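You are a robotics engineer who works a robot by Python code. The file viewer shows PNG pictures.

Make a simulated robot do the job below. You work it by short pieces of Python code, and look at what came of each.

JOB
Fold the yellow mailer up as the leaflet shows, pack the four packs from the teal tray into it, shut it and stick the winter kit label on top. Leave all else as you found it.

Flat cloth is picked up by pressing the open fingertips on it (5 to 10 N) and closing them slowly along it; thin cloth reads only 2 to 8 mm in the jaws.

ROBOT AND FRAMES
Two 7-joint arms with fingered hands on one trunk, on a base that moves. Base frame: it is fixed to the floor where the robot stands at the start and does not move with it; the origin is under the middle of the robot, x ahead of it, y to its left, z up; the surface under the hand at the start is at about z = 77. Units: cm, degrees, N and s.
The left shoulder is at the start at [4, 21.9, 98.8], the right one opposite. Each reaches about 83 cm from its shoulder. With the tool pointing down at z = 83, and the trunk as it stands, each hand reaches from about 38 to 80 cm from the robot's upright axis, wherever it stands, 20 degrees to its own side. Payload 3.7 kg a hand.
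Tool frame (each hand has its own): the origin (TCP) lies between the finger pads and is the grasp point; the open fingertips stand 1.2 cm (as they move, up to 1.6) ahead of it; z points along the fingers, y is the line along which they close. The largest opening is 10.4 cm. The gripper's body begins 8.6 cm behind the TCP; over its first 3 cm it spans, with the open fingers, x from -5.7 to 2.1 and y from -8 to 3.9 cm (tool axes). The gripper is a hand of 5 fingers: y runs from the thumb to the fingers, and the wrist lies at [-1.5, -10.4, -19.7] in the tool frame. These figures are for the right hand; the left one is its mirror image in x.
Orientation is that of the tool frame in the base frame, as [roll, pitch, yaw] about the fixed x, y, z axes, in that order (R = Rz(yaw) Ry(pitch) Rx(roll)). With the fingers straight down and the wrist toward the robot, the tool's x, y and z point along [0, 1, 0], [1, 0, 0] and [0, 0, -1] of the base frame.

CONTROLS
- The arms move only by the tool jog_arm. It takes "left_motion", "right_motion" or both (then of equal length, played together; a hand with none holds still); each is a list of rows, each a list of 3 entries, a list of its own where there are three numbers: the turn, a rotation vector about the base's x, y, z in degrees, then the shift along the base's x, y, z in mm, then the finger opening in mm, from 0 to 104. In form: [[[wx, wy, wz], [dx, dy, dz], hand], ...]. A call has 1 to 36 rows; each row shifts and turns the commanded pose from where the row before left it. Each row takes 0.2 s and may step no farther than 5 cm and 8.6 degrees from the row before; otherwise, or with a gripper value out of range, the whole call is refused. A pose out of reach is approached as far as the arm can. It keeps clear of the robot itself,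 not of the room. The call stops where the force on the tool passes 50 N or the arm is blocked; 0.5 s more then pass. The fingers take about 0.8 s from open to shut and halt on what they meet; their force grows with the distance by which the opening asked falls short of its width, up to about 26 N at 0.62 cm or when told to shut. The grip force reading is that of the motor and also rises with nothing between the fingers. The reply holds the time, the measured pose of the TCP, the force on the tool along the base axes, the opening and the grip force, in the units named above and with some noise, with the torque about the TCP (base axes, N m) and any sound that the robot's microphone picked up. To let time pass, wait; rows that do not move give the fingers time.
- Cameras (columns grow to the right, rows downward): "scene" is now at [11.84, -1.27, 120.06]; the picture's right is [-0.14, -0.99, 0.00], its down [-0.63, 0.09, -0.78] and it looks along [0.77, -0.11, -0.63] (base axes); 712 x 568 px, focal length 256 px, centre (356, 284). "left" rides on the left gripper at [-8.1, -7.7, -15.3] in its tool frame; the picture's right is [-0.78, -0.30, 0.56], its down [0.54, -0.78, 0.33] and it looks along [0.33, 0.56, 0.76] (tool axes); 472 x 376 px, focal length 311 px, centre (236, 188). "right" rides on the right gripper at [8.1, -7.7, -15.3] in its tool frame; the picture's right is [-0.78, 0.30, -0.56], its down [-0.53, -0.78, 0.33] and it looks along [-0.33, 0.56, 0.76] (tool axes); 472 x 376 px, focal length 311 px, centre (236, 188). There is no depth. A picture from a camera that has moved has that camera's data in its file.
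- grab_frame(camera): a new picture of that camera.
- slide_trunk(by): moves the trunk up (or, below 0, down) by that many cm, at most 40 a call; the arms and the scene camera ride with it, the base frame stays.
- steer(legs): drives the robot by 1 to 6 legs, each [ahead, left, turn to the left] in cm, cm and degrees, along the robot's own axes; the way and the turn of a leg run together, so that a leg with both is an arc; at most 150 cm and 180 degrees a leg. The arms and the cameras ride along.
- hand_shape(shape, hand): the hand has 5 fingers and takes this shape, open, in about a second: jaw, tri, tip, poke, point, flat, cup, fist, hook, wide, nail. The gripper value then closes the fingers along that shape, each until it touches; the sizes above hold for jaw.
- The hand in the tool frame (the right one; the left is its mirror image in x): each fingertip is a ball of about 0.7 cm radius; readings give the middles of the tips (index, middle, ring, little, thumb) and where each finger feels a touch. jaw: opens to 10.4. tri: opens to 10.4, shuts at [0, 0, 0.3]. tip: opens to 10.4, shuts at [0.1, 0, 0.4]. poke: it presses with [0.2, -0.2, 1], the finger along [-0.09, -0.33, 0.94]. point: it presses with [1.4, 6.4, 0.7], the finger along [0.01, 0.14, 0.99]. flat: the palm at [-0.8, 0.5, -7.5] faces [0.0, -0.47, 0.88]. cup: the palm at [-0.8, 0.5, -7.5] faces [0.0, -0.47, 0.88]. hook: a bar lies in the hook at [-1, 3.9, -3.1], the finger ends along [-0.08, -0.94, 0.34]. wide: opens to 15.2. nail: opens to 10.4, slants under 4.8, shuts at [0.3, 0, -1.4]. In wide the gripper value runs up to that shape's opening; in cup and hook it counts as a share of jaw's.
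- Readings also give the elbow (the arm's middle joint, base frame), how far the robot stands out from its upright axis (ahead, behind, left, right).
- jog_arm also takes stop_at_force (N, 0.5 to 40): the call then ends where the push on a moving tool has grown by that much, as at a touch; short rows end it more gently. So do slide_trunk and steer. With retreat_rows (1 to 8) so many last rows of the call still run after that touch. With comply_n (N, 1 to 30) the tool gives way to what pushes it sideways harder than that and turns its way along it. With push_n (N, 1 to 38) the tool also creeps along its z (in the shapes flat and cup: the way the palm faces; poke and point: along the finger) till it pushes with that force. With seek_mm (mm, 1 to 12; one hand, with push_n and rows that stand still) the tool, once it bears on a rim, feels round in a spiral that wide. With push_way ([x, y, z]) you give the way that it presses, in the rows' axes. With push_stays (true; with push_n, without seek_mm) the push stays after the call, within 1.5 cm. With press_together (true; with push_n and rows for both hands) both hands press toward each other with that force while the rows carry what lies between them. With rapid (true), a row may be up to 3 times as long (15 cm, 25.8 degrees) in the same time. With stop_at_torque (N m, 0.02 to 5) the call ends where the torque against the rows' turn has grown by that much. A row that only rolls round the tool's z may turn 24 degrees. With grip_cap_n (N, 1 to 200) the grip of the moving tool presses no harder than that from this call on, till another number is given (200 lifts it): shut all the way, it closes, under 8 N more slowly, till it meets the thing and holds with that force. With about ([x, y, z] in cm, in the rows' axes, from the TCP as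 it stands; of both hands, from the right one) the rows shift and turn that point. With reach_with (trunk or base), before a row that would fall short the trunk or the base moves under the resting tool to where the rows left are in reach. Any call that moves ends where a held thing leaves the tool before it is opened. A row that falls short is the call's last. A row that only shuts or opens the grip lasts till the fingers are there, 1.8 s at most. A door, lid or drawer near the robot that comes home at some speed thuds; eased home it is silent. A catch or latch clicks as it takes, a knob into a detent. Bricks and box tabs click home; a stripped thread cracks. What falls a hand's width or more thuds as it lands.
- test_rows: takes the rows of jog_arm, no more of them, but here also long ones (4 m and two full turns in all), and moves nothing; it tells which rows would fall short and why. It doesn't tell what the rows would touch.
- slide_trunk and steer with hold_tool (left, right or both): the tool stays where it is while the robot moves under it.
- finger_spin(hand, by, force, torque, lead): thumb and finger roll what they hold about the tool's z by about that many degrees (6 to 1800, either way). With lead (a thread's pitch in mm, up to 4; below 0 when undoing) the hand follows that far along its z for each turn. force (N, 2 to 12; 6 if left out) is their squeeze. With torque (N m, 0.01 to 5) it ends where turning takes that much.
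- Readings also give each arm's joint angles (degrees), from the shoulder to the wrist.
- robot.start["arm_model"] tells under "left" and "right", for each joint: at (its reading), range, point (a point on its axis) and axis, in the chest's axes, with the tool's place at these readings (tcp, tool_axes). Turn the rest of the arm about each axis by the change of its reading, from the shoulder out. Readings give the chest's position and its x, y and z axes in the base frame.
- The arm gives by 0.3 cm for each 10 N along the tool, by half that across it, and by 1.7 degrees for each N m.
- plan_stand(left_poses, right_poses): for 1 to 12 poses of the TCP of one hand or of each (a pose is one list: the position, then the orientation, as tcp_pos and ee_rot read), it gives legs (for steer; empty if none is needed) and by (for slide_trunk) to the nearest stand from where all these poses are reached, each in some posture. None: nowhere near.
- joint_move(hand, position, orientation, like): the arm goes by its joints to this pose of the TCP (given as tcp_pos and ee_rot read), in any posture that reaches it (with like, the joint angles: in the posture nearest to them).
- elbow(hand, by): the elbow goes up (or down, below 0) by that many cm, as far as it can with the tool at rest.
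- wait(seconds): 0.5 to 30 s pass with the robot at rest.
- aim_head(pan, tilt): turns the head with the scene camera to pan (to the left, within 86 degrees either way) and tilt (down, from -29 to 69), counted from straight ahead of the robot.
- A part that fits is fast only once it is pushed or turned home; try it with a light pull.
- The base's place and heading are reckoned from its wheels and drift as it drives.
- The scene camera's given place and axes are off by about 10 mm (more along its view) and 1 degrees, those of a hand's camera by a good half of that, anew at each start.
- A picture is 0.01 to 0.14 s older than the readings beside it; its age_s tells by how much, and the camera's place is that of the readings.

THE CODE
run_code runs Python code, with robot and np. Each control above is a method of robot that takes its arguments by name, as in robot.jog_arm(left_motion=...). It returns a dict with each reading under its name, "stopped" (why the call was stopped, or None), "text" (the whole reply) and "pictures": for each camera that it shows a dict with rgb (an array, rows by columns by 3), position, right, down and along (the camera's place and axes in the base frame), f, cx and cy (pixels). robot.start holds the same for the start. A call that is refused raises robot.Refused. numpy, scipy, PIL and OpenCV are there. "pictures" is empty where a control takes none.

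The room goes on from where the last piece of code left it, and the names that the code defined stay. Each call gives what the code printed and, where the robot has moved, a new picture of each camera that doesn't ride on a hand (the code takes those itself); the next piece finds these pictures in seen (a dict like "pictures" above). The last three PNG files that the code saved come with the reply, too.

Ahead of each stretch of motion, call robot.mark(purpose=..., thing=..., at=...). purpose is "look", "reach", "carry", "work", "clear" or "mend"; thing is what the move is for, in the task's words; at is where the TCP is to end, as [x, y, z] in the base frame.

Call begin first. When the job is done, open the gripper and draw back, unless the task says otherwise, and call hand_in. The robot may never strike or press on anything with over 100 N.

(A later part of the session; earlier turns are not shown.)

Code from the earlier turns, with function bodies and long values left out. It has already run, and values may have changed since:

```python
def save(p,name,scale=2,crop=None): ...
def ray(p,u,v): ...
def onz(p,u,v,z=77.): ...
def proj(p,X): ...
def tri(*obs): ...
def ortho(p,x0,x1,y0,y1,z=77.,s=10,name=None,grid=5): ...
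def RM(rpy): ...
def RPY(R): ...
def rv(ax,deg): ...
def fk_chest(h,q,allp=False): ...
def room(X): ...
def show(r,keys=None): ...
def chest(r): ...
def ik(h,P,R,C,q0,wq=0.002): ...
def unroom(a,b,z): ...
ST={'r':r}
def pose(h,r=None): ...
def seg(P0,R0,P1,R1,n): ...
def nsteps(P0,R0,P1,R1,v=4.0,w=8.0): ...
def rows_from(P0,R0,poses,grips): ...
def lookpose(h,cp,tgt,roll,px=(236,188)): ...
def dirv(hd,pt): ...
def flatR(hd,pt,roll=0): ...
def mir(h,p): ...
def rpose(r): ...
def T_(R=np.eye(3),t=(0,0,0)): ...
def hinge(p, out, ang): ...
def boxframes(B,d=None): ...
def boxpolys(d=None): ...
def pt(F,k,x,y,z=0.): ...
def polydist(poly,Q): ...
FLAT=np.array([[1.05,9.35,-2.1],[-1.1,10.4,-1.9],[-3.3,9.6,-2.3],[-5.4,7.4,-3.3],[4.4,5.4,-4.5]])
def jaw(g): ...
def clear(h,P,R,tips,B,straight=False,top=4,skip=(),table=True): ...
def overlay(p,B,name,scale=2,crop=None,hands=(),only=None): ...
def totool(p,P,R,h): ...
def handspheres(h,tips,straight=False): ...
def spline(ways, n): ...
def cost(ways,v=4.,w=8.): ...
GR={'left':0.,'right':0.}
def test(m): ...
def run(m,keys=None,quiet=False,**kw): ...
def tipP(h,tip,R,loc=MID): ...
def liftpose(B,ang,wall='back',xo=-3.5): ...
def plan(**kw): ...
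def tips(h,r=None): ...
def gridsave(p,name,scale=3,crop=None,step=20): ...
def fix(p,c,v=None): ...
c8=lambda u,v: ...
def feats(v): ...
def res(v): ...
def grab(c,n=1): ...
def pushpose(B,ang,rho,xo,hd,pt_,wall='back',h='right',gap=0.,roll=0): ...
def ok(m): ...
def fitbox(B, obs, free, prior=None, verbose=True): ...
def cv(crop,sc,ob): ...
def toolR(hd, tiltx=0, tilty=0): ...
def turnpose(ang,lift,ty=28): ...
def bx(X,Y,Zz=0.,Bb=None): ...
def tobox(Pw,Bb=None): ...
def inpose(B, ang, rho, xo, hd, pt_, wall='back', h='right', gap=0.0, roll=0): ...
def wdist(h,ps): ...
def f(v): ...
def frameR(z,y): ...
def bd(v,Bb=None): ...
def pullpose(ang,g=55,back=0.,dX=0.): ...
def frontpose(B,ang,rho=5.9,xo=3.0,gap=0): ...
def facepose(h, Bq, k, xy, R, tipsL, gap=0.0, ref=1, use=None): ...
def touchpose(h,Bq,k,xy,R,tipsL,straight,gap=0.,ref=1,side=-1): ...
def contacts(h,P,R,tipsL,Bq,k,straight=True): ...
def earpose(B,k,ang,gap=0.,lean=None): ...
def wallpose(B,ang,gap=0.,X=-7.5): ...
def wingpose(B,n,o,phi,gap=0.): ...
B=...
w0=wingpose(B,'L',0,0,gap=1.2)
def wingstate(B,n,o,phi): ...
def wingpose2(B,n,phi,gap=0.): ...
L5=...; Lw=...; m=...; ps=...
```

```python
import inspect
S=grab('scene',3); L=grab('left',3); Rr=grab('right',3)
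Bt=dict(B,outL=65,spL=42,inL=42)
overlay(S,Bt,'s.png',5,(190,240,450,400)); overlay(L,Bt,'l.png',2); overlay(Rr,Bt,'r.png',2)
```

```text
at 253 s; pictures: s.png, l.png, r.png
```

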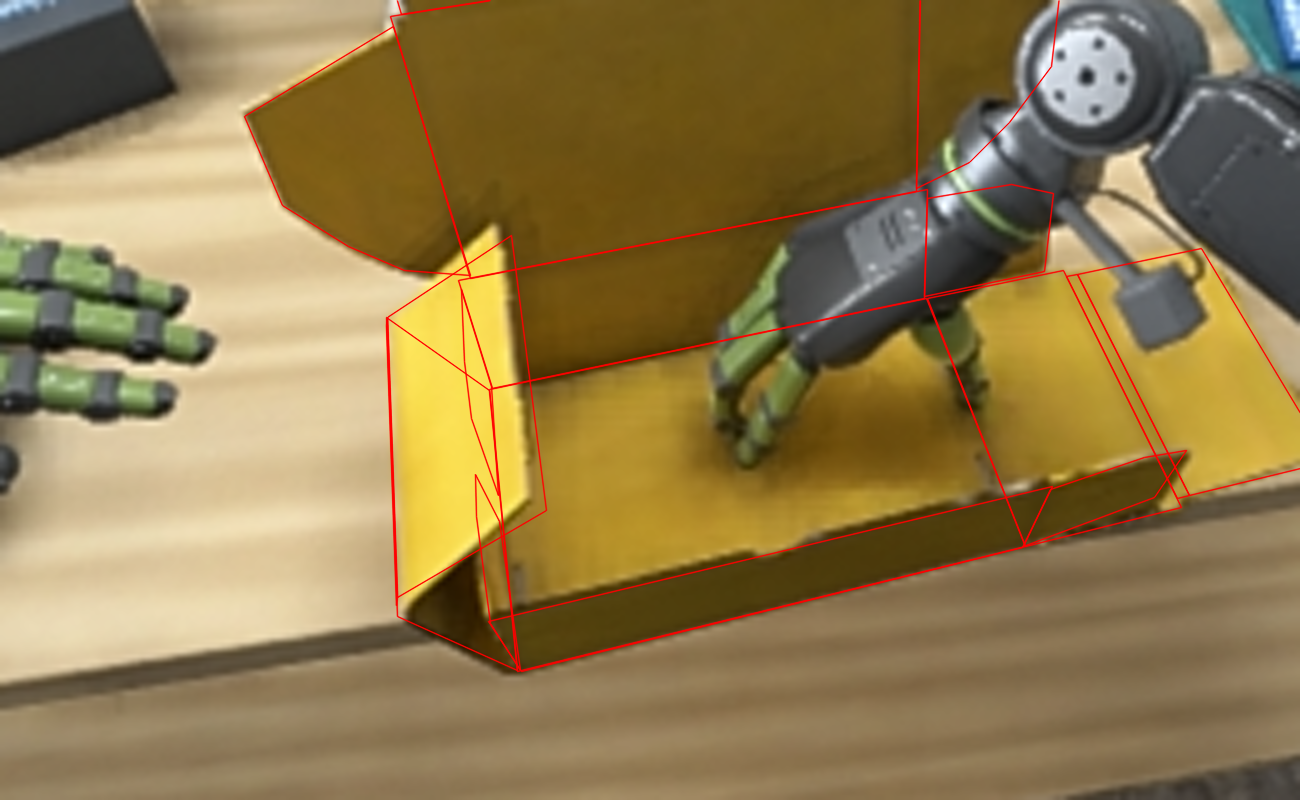

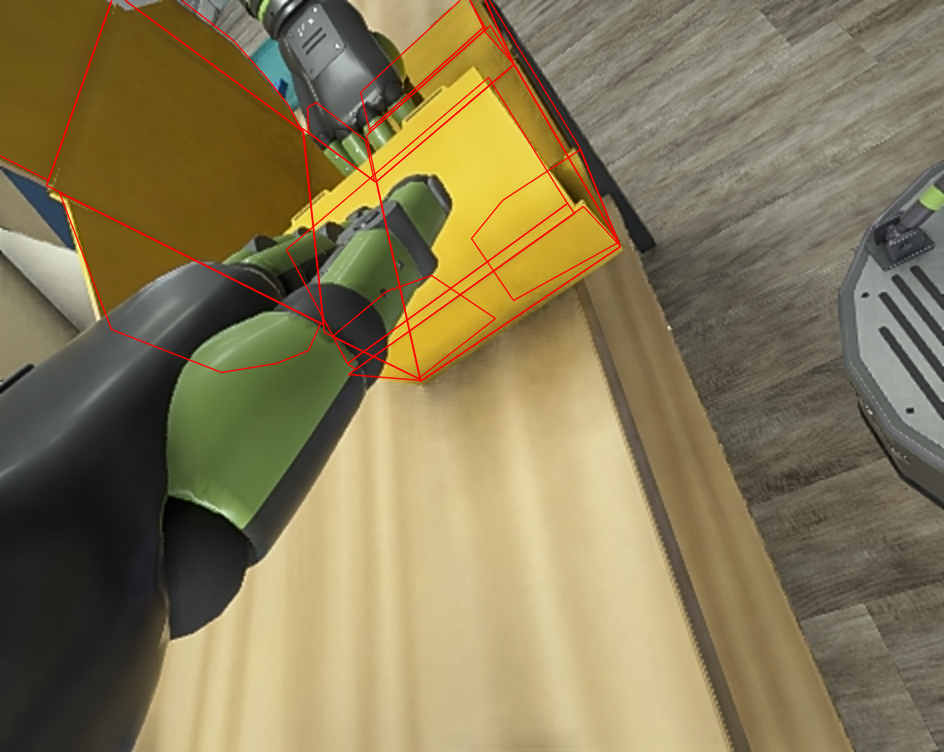

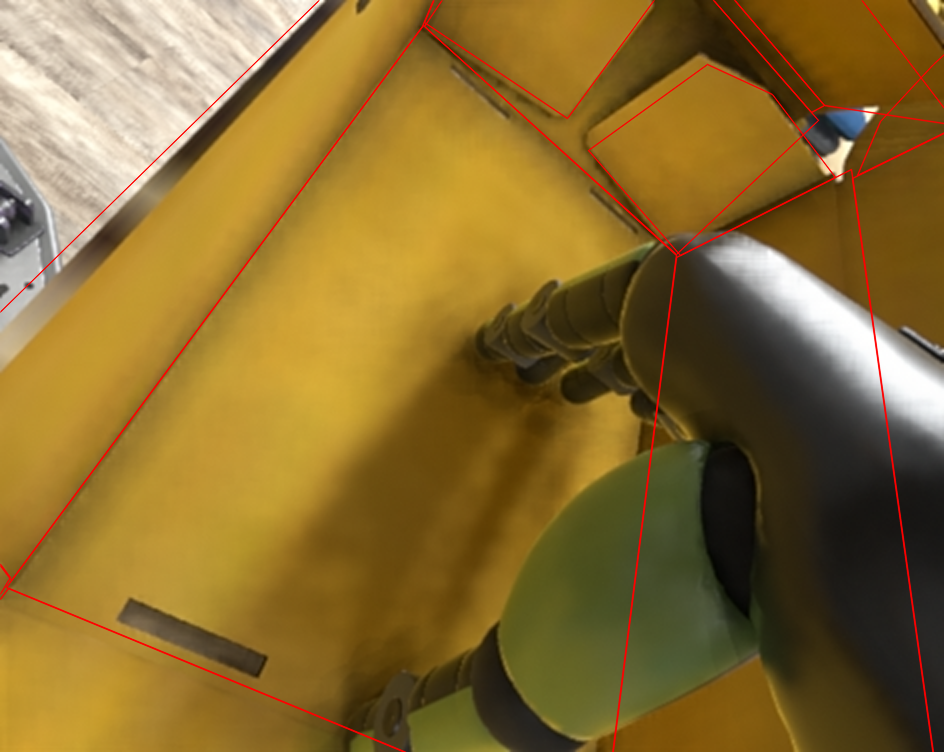

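```python
crop=(190,240,450,400)
obs=[(S,cv(crop,5,{('inL',7.25,7.6):(497,226),('inL',-7.25,7.6):(529,500),('outL',7.75,8.05):(391,316),('outL',-7.75,8.05):(403,615),('base',-11.95,-7.8):(516,671)})),
     (L,cv((0,0),2,{('inL',-7.25,7.6):(474,69),('base',-11.95,7.8):(421,381),('base',-11.95,-7.8):(621,248)}))]
Bt=fitbox(Bt,obs,['outL','inL'])
B=Bt
def pinchpose(B,n,tipF,tipT,Y0=-1.,g=None):
    # tipF, tipT: (|X|,z) of middle-finger tip and thumb tip
    s=1 if n=='R' else -1; h='right' if n=='R' else 'left'
    f=np.array(tipF,float); t=np.array(tipT,float); d=f-t; sep=np.linalg.norm(d)
    tau=np.degrees(np.arctan2(d[1],-d[0]))
    gg=np.clip((sep-1.5)*10,0,104) if g is None else g
    R=toolR(B['yaw']+(180 if s>0 else 0),tau)
    J=jaw(np.clip((sep-1.5)*10,0,104))
    P=bx(s*t[0],Y0,t[1],B)-R@mir(h,J[4])
    return P,R,gg,tau
def panelpt(B,n,o,phi,d,off):
    F=boxframes(wingstate(B,n,o,phi)); q=tobox(pt(F,'in'+n,0,d,-off),B); return np.array([abs(q[0]),q[2]])
for o,phi,zt in [(65,78,4.4),(75,78,4.3),(88,78,4.2),(90,90,4.1),(90,105,4),(90,120,3.8),(90,135,3.6),(90,150,3.4),(90,165,3.3),(90,180,3.2)]:
    F=boxframes(wingstate(B,'L',o,phi)); q=tobox(pt(F,'outL',0,zt,-0.8)); T=np.array([abs(q[0]),q[2]])
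    f=panelpt(B,'L',o,phi,5,0.8)
    P,R,g,tau=pinchpose(B,'L',f,T)
    print(o,phi,T.round(1),f.round(1),'g',round(g),'tau',round(tau),P.round(1),wdist('left',[(P,R)]),clear('left',P,R,jaw(g),wingstate(B,'L',o,phi),top=5))
print(tobox(tips('right')).round(1))
```

```text
{'outL': 66.28, 'inL': 32.56} res [0.1 0.6 0.1 0.  0.3 0.1 0.4 0.1 0.2 0.1 1.4 0.8 0.3 0.1 0.2 0.7]
65 78 [14.5  3.6] [11.5 11.4] g 69 tau 68 [47.2  1.5 84.9] [51.] [(-0.1, 'inL', 'midtip'), (0.0, 'outL', 'thtip'), (0.7, 'table', 'wrist'), (1.8, 'efL', 'thtip'), (2.1, 'spL', 'th')]
75 78 [13.8  3.9] [ 9.5 11.2] g 69 tau 59 [47.5  0.1 85. ] [49.] [(-0.1, 'inL', 'midtip'), (0.0, 'outL', 'thtip'), (1.2, 'efL', 'thtip'), (2.1, 'ebL', 'thtip'), (2.2, 'spL', 'th')]
88 78 [12.9  4.2] [ 7.  10.3] g 70 tau 46 [47.8 -1.6 84.7] [46.] [(-0.1, 'inL', 'midtip'), (0.0, 'outL', 'thtip'), (0.2, 'efL', 'thtip'), (1.6, 'ebL', 'thtip'), (2.2, 'spL', 'th')]
90 90 [12.8  4.1] [6.4 9. ] g 66 tau 38 [47.9 -2.  84. ] [45.] [(-0.1, 'inL', 'midtip'), (0.0, 'outL', 'thtip'), (0.1, 'efL', 'thtip'), (1.5, 'ebL', 'thtip'), (1.9, 'spL', 'th')]
90 105 [12.8  4. ] [6.3 7.6] g 59 tau 29 [47.9 -2.1 83.3] [44.] [(-0.1, 'inL', 'midtip'), (0.0, 'outL', 'thtip'), (0.1, 'efL', 'thtip'), (1.5, 'ebL', 'thtip'), (1.6, 'spL', 'th')]
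90 120 [12.8  3.8] [6.6 6.3] g 51 tau 22 [47.9 -1.9 82.5] [43.] [(-0.1, 'inL', 'midtip'), (0.0, 'outL', 'thtip'), (0.1, 'efL', 'thtip'), (1.3, 'spL', 'th'), (1.5, 'ebL', 'thtip')]
90 135 [12.8  3.6] [7.2 5.1] g 42 tau 15 [47.9 -1.6 81.9] [43.] [(-0.0, 'inL', 'midtip'), (0.0, 'outL', 'thtip'), (0.1, 'efL', 'thtip'), (0.9, 'spL', 'th'), (1.4, 'ebL', 'thtip')]
90 150 [12.8  3.4] [8.1 4.1] g 32 tau 9 [47.8 -1.2 81.3] [42.] [(-0.0, 'inL', 'midtip'), (0.0, 'outL', 'thtip'), (0.1, 'efL', 'thtip'), (0.7, 'spL', 'th'), (1.4, 'ebL', 'thtip')]
90 165 [12.8  3.3] [9.3 3.4] g 20 tau 2 [47.7 -0.7 80.9] [42.] [(-0.0, 'inL', 'midtip'), (0.0, 'outL', 'thtip'), (0.1, 'efL', 'thtip'), (0.5, 'spL', 'th'), (1.4, 'ebL', 'thtip')]
90 180 [12.8  3.2] [10.5  3.1] g 7 tau -3 [47.6 -0.1 80.7] [42.] [(0.0, 'inL', 'midtip'), (0.0, 'outL', 'thtip'), (0.1, 'efL', 'thtip'), (0.3, 'spL', 'th'), (0.7, 'ebL', 'ringtip')]
[[ 0.3 -0.2  0.8]
 [ 0.2  1.5  0.8]
 [ 0.   3.2  1. ]
 [ 0.5  4.7  3. ]
 [11.9  0.4  0.7]]
at 253 s; pictures: none, as the robot has not moved
```

```python
def pinch_seq(B,n,states,Y0=-1.):
    out=[]
    for phi,zt in states:
        f=panelpt(B,n,90,phi,5,0.8); out.append(pinchpose(B,n,f,(12.8,zt),Y0)[:3])
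    return out
def pin_open(B,n,T,tau,g=104,Y0=-1.):
    s=1 if n=='R' else -1; h='right' if n=='R' else 'left'
    R=toolR(B['yaw']+(180 if s>0 else 0),tau); return bx(s*T[0],Y0,T[1],B)-R@mir(h,jaw(g)[4]),R
robot.mark(purpose='reach',thing='left side wall of the mailer',at=[47.8,-1.6,84.7])
r=robot.hand_shape(shape='jaw',hand='left'); ST['r']=r; GR['left']=104; show(r,['left'])
print(tobox(tips('left')).round(1))
way=[pin_open(B,'L',(22,7.5),36),pin_open(B,'L',(15.5,4.6),48)]
m,ps=plan(left=way,gl=104)
for P,R in ps: print(tobox(P).round(1),clear('left',P,R,jaw(104),B,top=3))
print(ok(m),wdist('left',ps))
```

```text
time: 254.2 | left_tcp_pos: [43.35, 18.14, 91.16] | left_ee_rot: [174.3, 0.3, 12.8] | left_ft_force: [-0.5, 0.3, 0.6] | left_moment: [0.01, 0.0, -0.02] | left_gripper_width: 9.81 | left_finger_force: 0.0 | left_joint angles: [37.7, 62.5, -28.6, 102.0, 106.9, -82.7, -56.4] | robot x, y, heading: [5.61, -13.53, 6.8] | chest position: [5.64, -13.53, 113.54]
[[-24.3  -2.   14.3]
 [-24.   -0.3  14.2]
 [-23.8   1.4  14.7]
 [-24.6   3.   16.6]
 [-35.5  -2.4  13. ]]
Traceback (most recent call last):
  File "code80", line 14, in <module>
    for P,R in ps: print(tobox(P).round(1),clear('left',P,R,jaw(104),B,top=3))
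        ^^^
ValueError: too many values to unpack (expected 2)
at 254 s; pictures: scene
```

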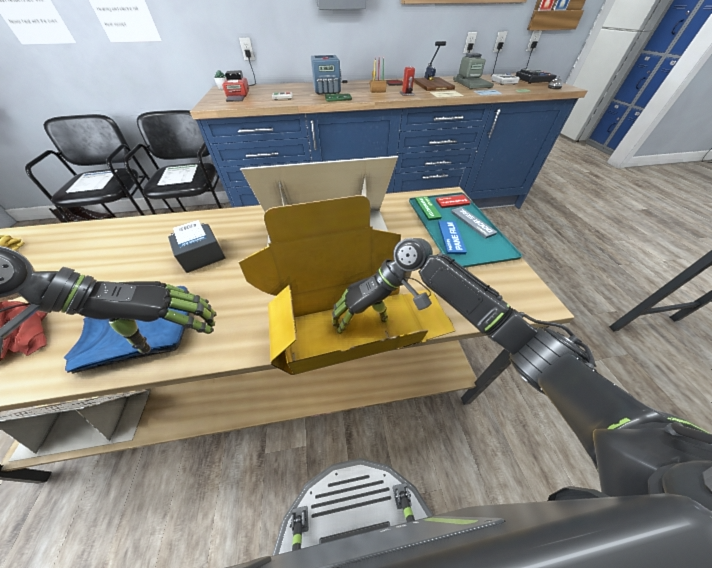

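```python
for P,R in ps['left']: print(tobox(P).round(1),'wrist',(P+R@mir('left',[-1.5,-10.45,-19.7])).round(1),clear('left',P,R,jaw(104),B,top=3))
print(ok(m),wdist('left',ps['left']))
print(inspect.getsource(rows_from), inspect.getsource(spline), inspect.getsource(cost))
print(ST['r']['left_elbow'])
```

```text
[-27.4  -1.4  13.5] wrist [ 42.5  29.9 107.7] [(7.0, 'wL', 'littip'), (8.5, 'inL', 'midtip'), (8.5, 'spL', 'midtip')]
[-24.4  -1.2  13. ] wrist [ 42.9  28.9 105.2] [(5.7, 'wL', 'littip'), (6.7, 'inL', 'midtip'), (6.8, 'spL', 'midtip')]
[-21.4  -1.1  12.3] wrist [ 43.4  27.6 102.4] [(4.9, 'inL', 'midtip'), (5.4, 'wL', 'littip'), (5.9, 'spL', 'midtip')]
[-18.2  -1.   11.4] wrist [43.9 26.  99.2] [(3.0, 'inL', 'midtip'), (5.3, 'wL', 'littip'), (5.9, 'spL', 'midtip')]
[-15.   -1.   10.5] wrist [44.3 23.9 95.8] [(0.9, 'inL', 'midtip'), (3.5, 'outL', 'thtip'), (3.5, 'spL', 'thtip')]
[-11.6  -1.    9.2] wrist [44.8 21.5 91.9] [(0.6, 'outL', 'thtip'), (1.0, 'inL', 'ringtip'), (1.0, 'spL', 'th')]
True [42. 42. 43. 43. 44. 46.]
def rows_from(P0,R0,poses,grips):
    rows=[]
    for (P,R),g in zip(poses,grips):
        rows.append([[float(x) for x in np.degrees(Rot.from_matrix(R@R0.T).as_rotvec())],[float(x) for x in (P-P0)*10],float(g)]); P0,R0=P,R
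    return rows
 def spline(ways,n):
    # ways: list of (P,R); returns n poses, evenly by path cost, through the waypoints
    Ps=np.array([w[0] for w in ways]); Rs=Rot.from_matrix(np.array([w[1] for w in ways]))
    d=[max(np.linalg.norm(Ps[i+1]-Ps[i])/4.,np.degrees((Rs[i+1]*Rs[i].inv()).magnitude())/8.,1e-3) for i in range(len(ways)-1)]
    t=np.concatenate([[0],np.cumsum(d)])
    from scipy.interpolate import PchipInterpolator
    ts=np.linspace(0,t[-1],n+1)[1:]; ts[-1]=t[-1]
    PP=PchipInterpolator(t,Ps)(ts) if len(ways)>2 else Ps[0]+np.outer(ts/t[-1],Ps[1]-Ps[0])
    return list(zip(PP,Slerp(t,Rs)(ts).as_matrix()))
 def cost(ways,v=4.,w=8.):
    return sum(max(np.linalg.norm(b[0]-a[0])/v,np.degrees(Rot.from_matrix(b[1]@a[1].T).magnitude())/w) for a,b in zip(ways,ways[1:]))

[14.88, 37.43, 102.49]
at 256 s; pictures: scene
```

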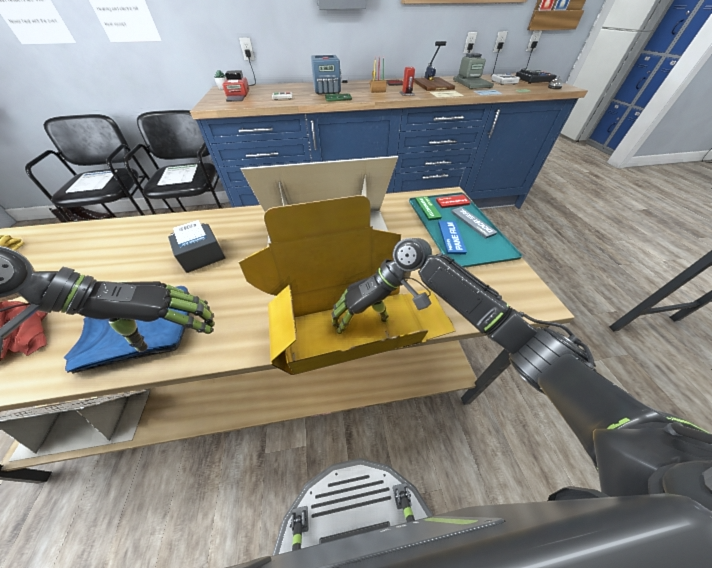

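```python
way=[pin_open(B,'L',(22,7.8),40),pin_open(B,'L',(15.5,4.6),50)]
m,ps=plan(left=way,gl=104)
seq=[pin_open(B,'L',(14.3,4.3),49,g=92)+(92,),pin_open(B,'L',(13.3,4.2),47,g=80)+(80,)]+pinch_seq(B,'L',[(78,4.2),(90,4.1),(102,4.0),(114,3.85),(125,3.7),(135,3.6)])
rows=m['left_motion']+rows_from(*ps['left'][-1],[s[:2] for s in seq],[s[2] for s in seq])
print([(round(np.linalg.norm(x[0]),1),round(np.linalg.norm(x[1])),round(x[2])) for x in rows])
m={'left_motion':rows}
if ok(m) and max(np.linalg.norm(x[0]) for x in rows)<8.6:
    robot.mark(purpose='work',thing='left side wall: roll the inner panel down',at=seq[-1][0].round(1).tolist())
    r=run(m,['left','right_ft','right_mom','right_tcp'])
    print(tobox(tips('left')).round(1))
    S=grab('scene',3); L=grab('left',2); Rr=grab('right',2); Bt=wingstate(B,'L',90,135)
    overlay(S,Bt,'s.png',5,(190,240,450,400)); overlay(L,Bt,'l.png',2); overlay(Rr,Bt,'r.png',2)
```

```text
[(np.float64(6.7), 22, 104), (np.float64(6.7), 24, 104), (np.float64(6.7), 25, 104), (np.float64(6.7), 27, 104), (np.float64(6.7), 28, 104), (np.float64(5.5), 31, 104), (np.float64(5.4), 35, 104), (np.float64(1.0), 12, 92), (np.float64(2.0), 10, 80), (np.float64(2.8), 6, 70), (np.float64(6.7), 6, 66), (np.float64(6.7), 6, 61), (np.float64(6.1), 6, 55), (np.float64(4.9), 5, 49), (np.float64(4.6), 5, 43)]
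time: 261.9 | left_tcp_pos: [48.02, -1.68, 82.2] | left_ee_rot: [164.8, -0.3, 11.6] | left_ft_force: [0.3, 2.0, 8.7] | left_moment: [0.11, 0.01, -0.03] | left_gripper_width: 6.83 | left_finger_force: 25.7 | left_touch: [[-0.7, 3.98, -0.84], [1.08, 3.91, -0.66], [2.72, 3.88, -0.56], [4.17, 4.26, -0.76], [0.1, -3.35, 0.38]] | left_joint angles: [37.1, 38.0, -44.2, 100.1, 89.3, -63.9, -49.0] | right_tcp_pos: [52.39, -17.18, 78.18] | right_ft_force: [-0.2, -0.9, 20.8] | right_moment: [-0.28, -0.1, -0.02] | left joints allow a turn about the tool's z of: [150.0, -130.0] | robot x, y, heading: [5.61, -13.54, 6.8] | chest position: [5.68, -13.65, 113.64]
[[ -5.9  -1.4   5.7]
 [ -6.3   0.2   5.6]
 [ -5.9   1.9   6. ]
 [ -6.1   3.3   7.4]
 [-13.6  -0.7   3.6]]
at 263 s; pictures: scene, s.png, l.png, r.png
```

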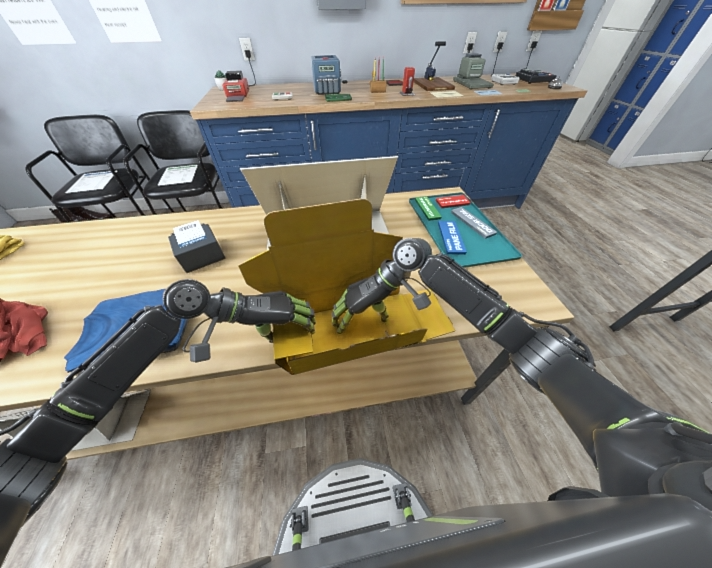

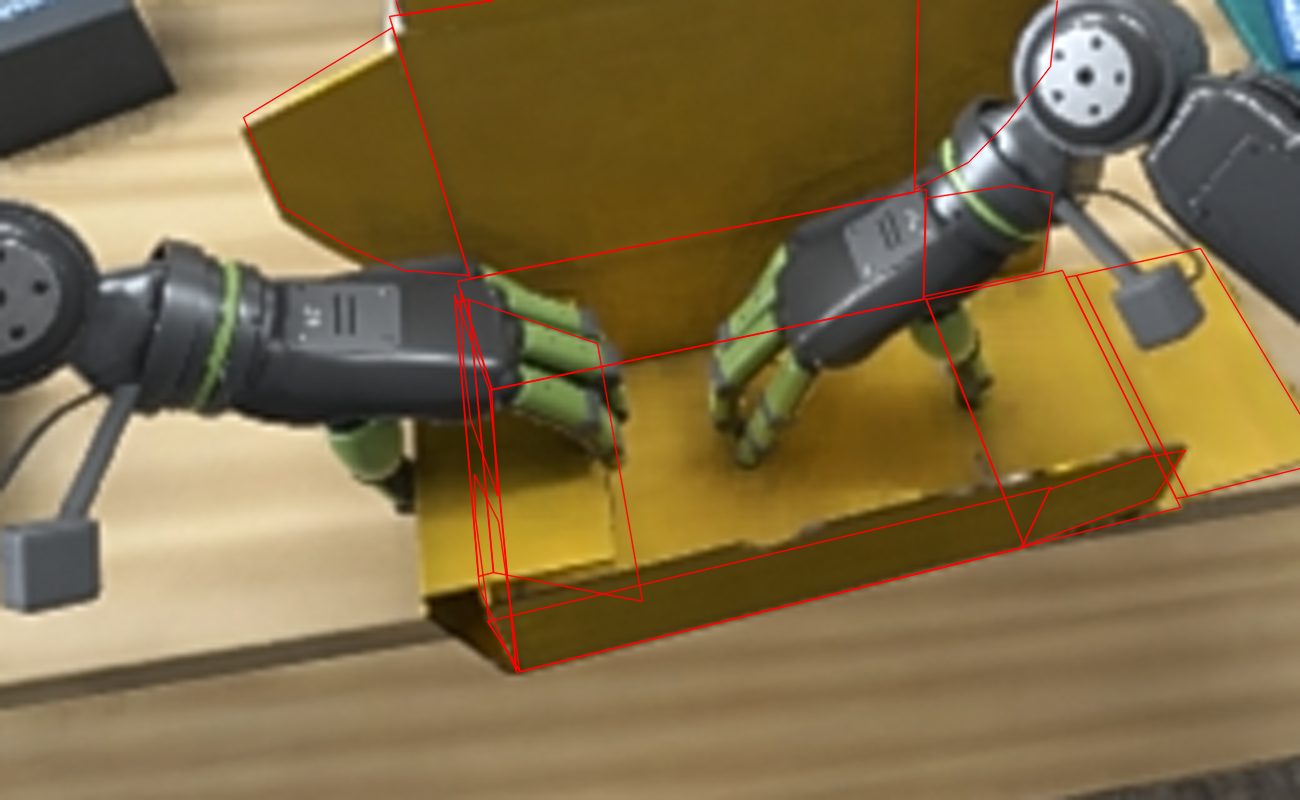

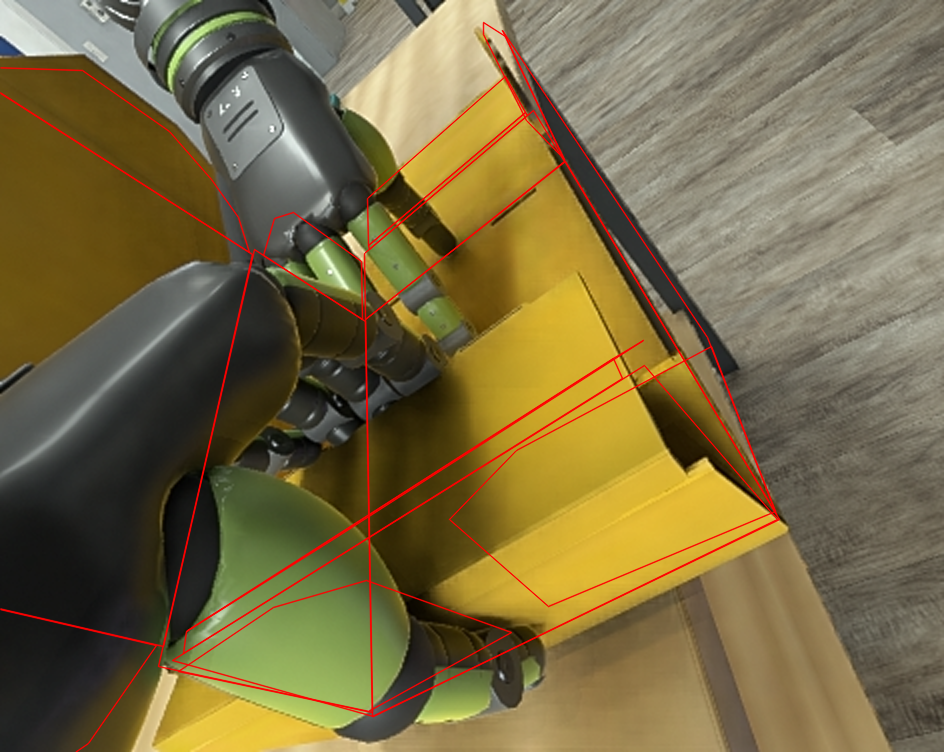

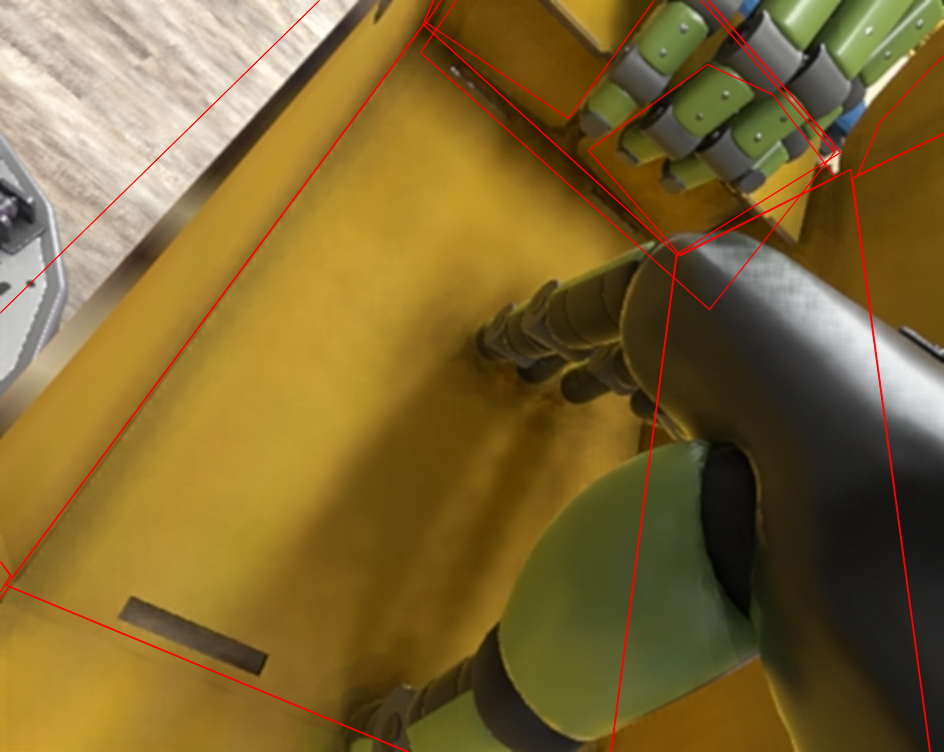

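```python
robot.mark(purpose='mend',thing='left side wall: get it upright before rolling',at=pin_open(B,'L',(12.2,5.6),38,g=78)[0].round(1).tolist())
seq=[pin_open(B,'L',T,tau,g=g)+(g,) for T,tau,g in [((13.7,4.1),21,72),((13.9,4.6),28,80),((14.0,5.1),35,86),((14.0,5.5),41,88),((13.4,5.6),41,86),((12.7,5.6),40,82),((12.2,5.6),38,78)]]
rows=rows_from(*pose('left'),[s[:2] for s in seq],[s[2] for s in seq])
print([(round(np.linalg.norm(x[0]),1),round(np.linalg.norm(x[1])),round(x[2])) for x in rows])
m={'left_motion':rows}
if ok(m):
    r=run(m,['left','right_ft','right_mom','right_tcp'])
    print(tobox(tips('left')).round(1))
    S=grab('scene',3); L=grab('left',2); Rr=grab('right',2); Bt=wingstate(B,'L',90,85)
    overlay(S,Bt,'s.png',5,(190,240,450,400)); overlay(L,Bt,'l.png',2); overlay(Rr,Bt,'r.png',2)
```

```text
[(np.float64(5.8), 10, 72), (np.float64(7.0), 12, 80), (np.float64(7.0), 12, 86), (np.float64(6.0), 9, 88), (np.float64(0.0), 5, 86), (np.float64(1.0), 6, 82), (np.float64(2.0), 5, 78)]
time: 264.9 | left_tcp_pos: [47.92, -2.79, 85.43] | left_ee_rot: [142.4, 0.0, 11.4] | left_ft_force: [-1.2, 4.9, 1.9] | left_moment: [0.24, 0.05, 0.04] | left_gripper_width: 8.6 | left_finger_force: 5.0 | left_touch: [-, -, -, -, [0.04, -4.59, 0.7]] | left_joint angles: [27.2, 36.5, -33.4, 96.3, 110.4, -59.7, -68.6] | right_tcp_pos: [52.39, -17.13, 78.19] | right_ft_force: [-0.7, -2.2, 22.6] | right_moment: [-0.17, -0.09, 0.09] | left joints allow a turn about the tool's z of: [140.0, -40.0] | robot x, y, heading: [5.6, -13.53, 6.9] | chest position: [5.65, -13.67, 113.63]
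[[ -5.   -1.8  10.5]
 [ -5.    0.   10.6]
 [ -5.5   1.5  10.8]
 [ -6.1   3.   12. ]
 [-12.7  -1.1   4.7]]
at 266 s; pictures: scene, s.png, l.png, r.png
```

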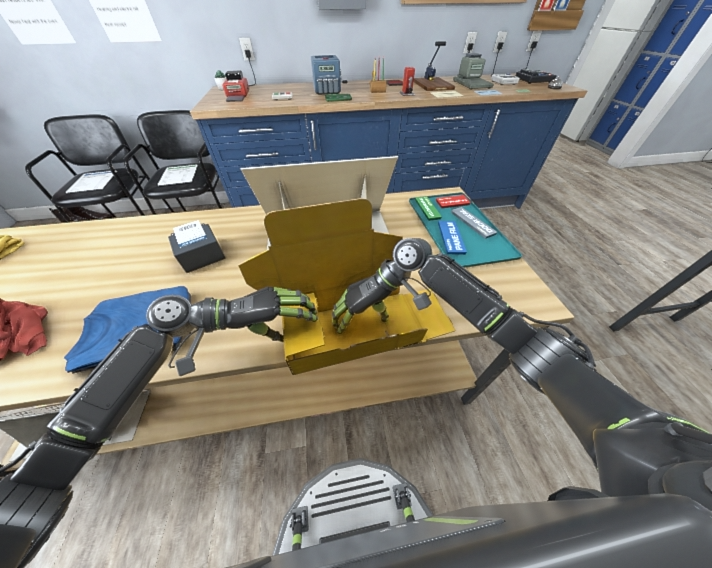

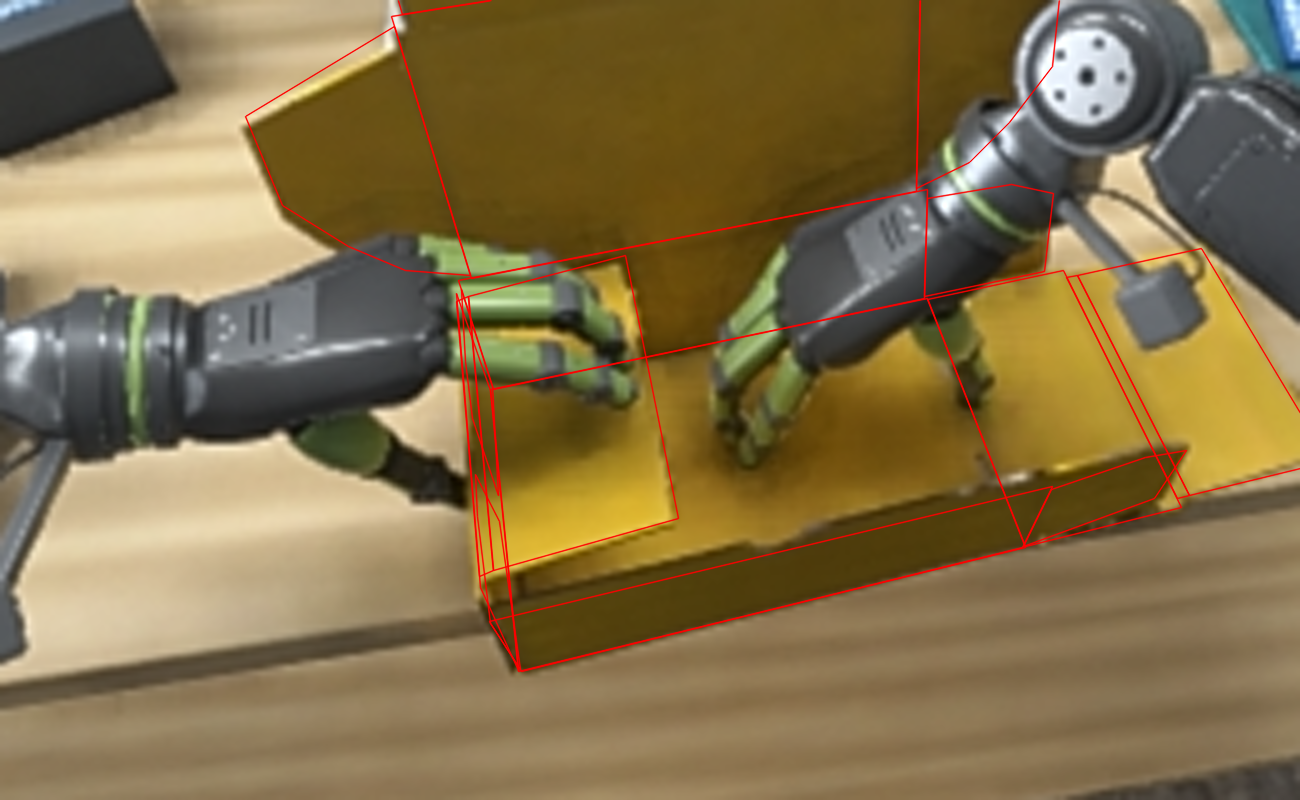

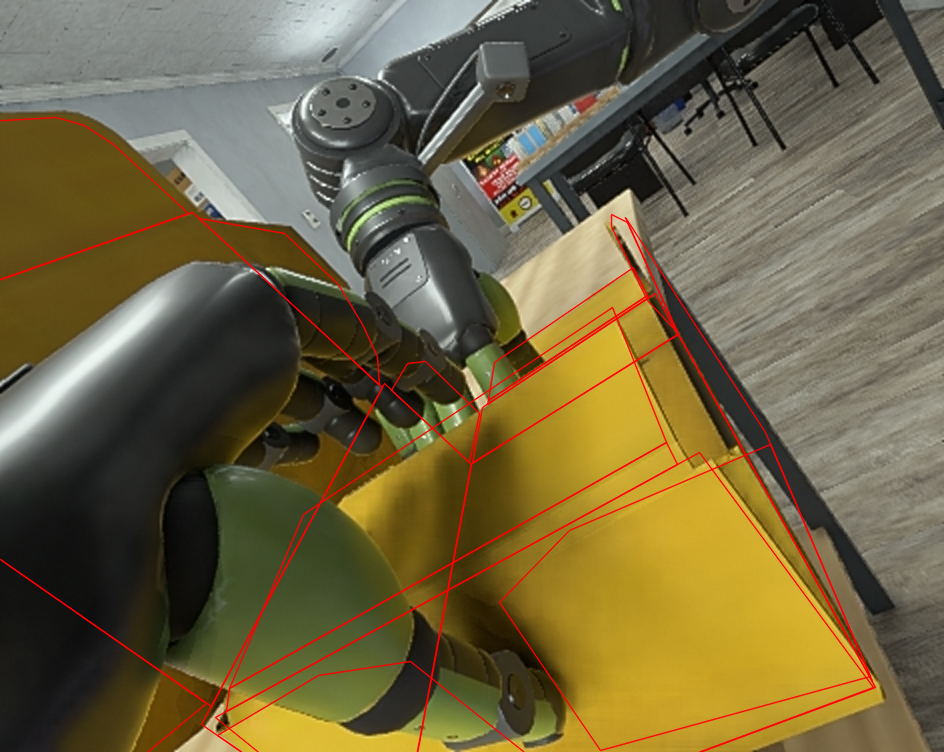

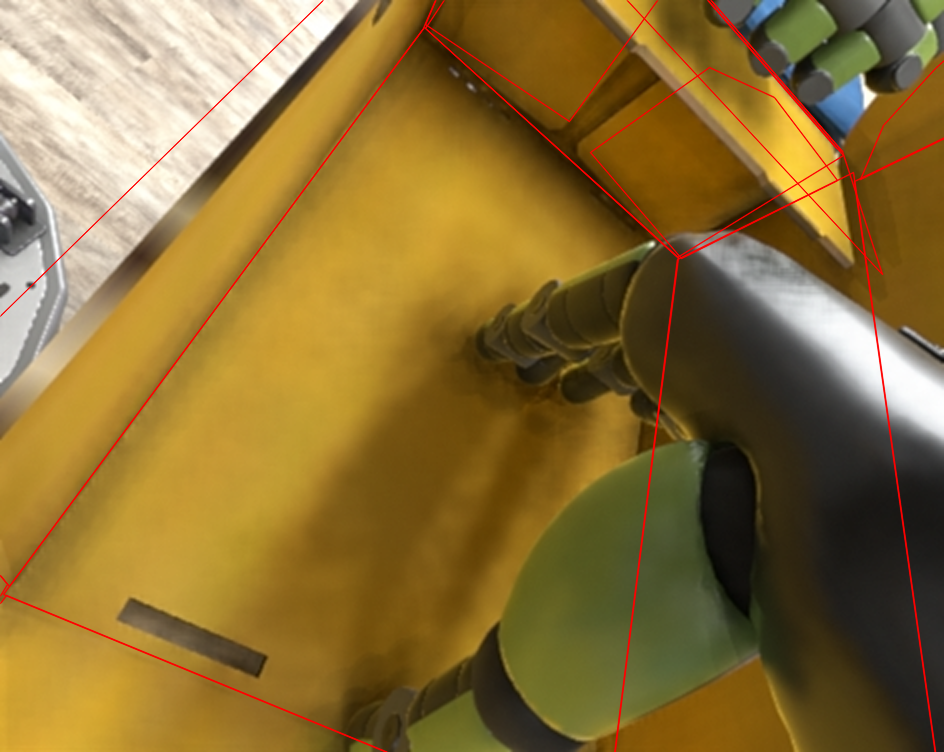

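```python
print(np.array(ST['r']['left_fingertips']),jaw(78).round(2))
Bt=wingstate(B,'L',90,93)
obs=[(S,cv(crop,5,{('inL',7.25,7.6):(619,264),('inL',-7.25,7.6):(673,524),('outL',-7.75,8.05):(480,597)})),
     (L,cv((0,0),2,{('inL',-7.25,7.6):(619,313),('outL',-7.75,8.05):(706,469)})),(Rr,cv((0,0),2,{('inL',7.25,7.6):(853,265)}))]
Bt=fitbox(Bt,obs,['outL','inL'])
P,R=pose('left'); print(tobox(P), np.degrees(np.arcsin((R@[0,1,0])[2])))
for phi in (95,110,125,140,155,170,180): print(phi,[panelpt(B,'L',90,phi,d,0.8).round(1) for d in (3.5,4.2,5)])
```

```text
[[-0.65  4.49  0.47]
 [ 1.17  4.56  0.42]
 [ 2.67  4.29  0.01]
 [ 4.13  4.52 -1.33]
 [ 0.03 -5.14  0.38]] [[ 0.6   4.6   0.32]
 [-1.1   4.6   0.4 ]
 [-2.78  4.7   0.  ]
 [-4.28  4.53 -1.72]
 [ 0.   -4.7   0.22]]
{'outL': 86.77, 'inL': 16.08} res [0.3 0.4 0.7 0.1 2.  1.2 0.2 1.6 0.3 0.8 3.9 1.2]
[-8.88 -1.17  8.18] 37.600000000000016
95 [array([7.8, 8.7]), array([7.1, 8.6]), array([6.3, 8.6])]
110 [array([7.8, 7.6]), array([7.1, 7.4]), array([6.4, 7.1])]
125 [array([8. , 6.7]), array([7.4, 6.3]), array([6.8, 5.9])]
140 [array([8.5, 5.9]), array([8. , 5.4]), array([7.5, 4.8])]
155 [array([9.1, 5.2]), array([8.8, 4.6]), array([8.5, 3.9])]
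170 [array([9.9, 4.8]), array([9.8, 4.1]), array([9.7, 3.3])]
180 [array([10.5,  4.6]), array([10.5,  3.9]), array([10.5,  3.1])]
at 266 s; pictures: none, as the robot has not moved
```

```python
def pin2(B,n,T,f,Y0=-1.1):
    P,R,g,tau=pinchpose(B,n,f,T,Y0); return P,R,g
seq=[pin2(B,'L',T,f) for T,f in [((12.1,5.0),(5.9,9.9)),((11.9,5.1),(6.8,9.2)),((11.7,5.2),(7.4,8.5)),((11.6,5.1),(7.5,7.8)),((11.6,5.0),(7.6,7.1)),((11.6,4.9),(7.7,6.5)),((11.6,4.7),(7.9,5.85)),((11.6,4.5),(8.25,5.2)),((11.6,4.25),(8.7,4.6))]]
rows=rows_from(*pose('left'),[s[:2] for s in seq],[s[2] for s in seq])
print([(round(np.linalg.norm(x[0]),1),round(np.linalg.norm(x[1])),round(x[2])) for x in rows])
m={'left_motion':rows}
if ok(m):
    robot.mark(purpose='work',thing='left side wall: roll the inner panel down',at=seq[-1][0].round(1).tolist())
    r=run(m,['left','right_ft','right_mom','right_tcp'])
    print(tobox(tips('left')).round(1), r['left_fingertips'])
    S=grab('scene',3); L=grab('left',2); Rr=grab('right',2); Bt=wingstate(B,'L',90,148)
    overlay(S,Bt,'s.png',5,(190,240,450,400)); overlay(L,Bt,'l.png',2); overlay(Rr,Bt,'r.png',2)
```

```text
[(np.float64(0.7), 6, 64), (np.float64(0.5), 5, 50), (np.float64(1.3), 4, 39), (np.float64(4.1), 4, 34), (np.float64(5.7), 4, 30), (np.float64(5.4), 3, 27), (np.float64(5.0), 4, 24), (np.float64(5.5), 4, 19), (np.float64(4.9), 5, 14)]
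time: 270.4 | left_tcp_pos: [47.86, -1.57, 82.14] | left_ee_rot: [172.8, 0.5, 11.0] | left_ft_force: [0.1, -0.3, 0.7] | left_moment: [-0.01, 0.02, 0.03] | left_gripper_width: 7.84 | left_finger_force: 5.4 | left_touch: [[-0.65, 3.85, 0.87], -, -, -, -] | left_joint angles: [42.8, 36.8, -49.5, 100.8, 83.8, -68.3, -41.4] | right_tcp_pos: [52.41, -17.17, 78.2] | right_ft_force: [-1.2, 0.1, 22.2] | right_moment: [-0.29, -0.06, 0.03] | left joints allow a turn about the tool's z of: [150.0, -120.0] | robot x, y, heading: [5.61, -13.53, 6.8] | chest position: [5.78, -13.64, 113.54]
[[ -5.8  -1.6   4.9]
 [ -5.9   0.1   5. ]
 [ -6.2   1.7   5.4]
 [ -6.1   3.1   6.5]
 [-14.2  -1.1   4. ]] [[-0.59, 4.21, 0.52], [1.11, 4.19, 0.39], [2.66, 3.88, -0.02], [4.14, 4.11, -1.15], [-0.1, -4.23, 0.41]]
at 272 s; pictures: scene, s.png, l.png, r.png
```

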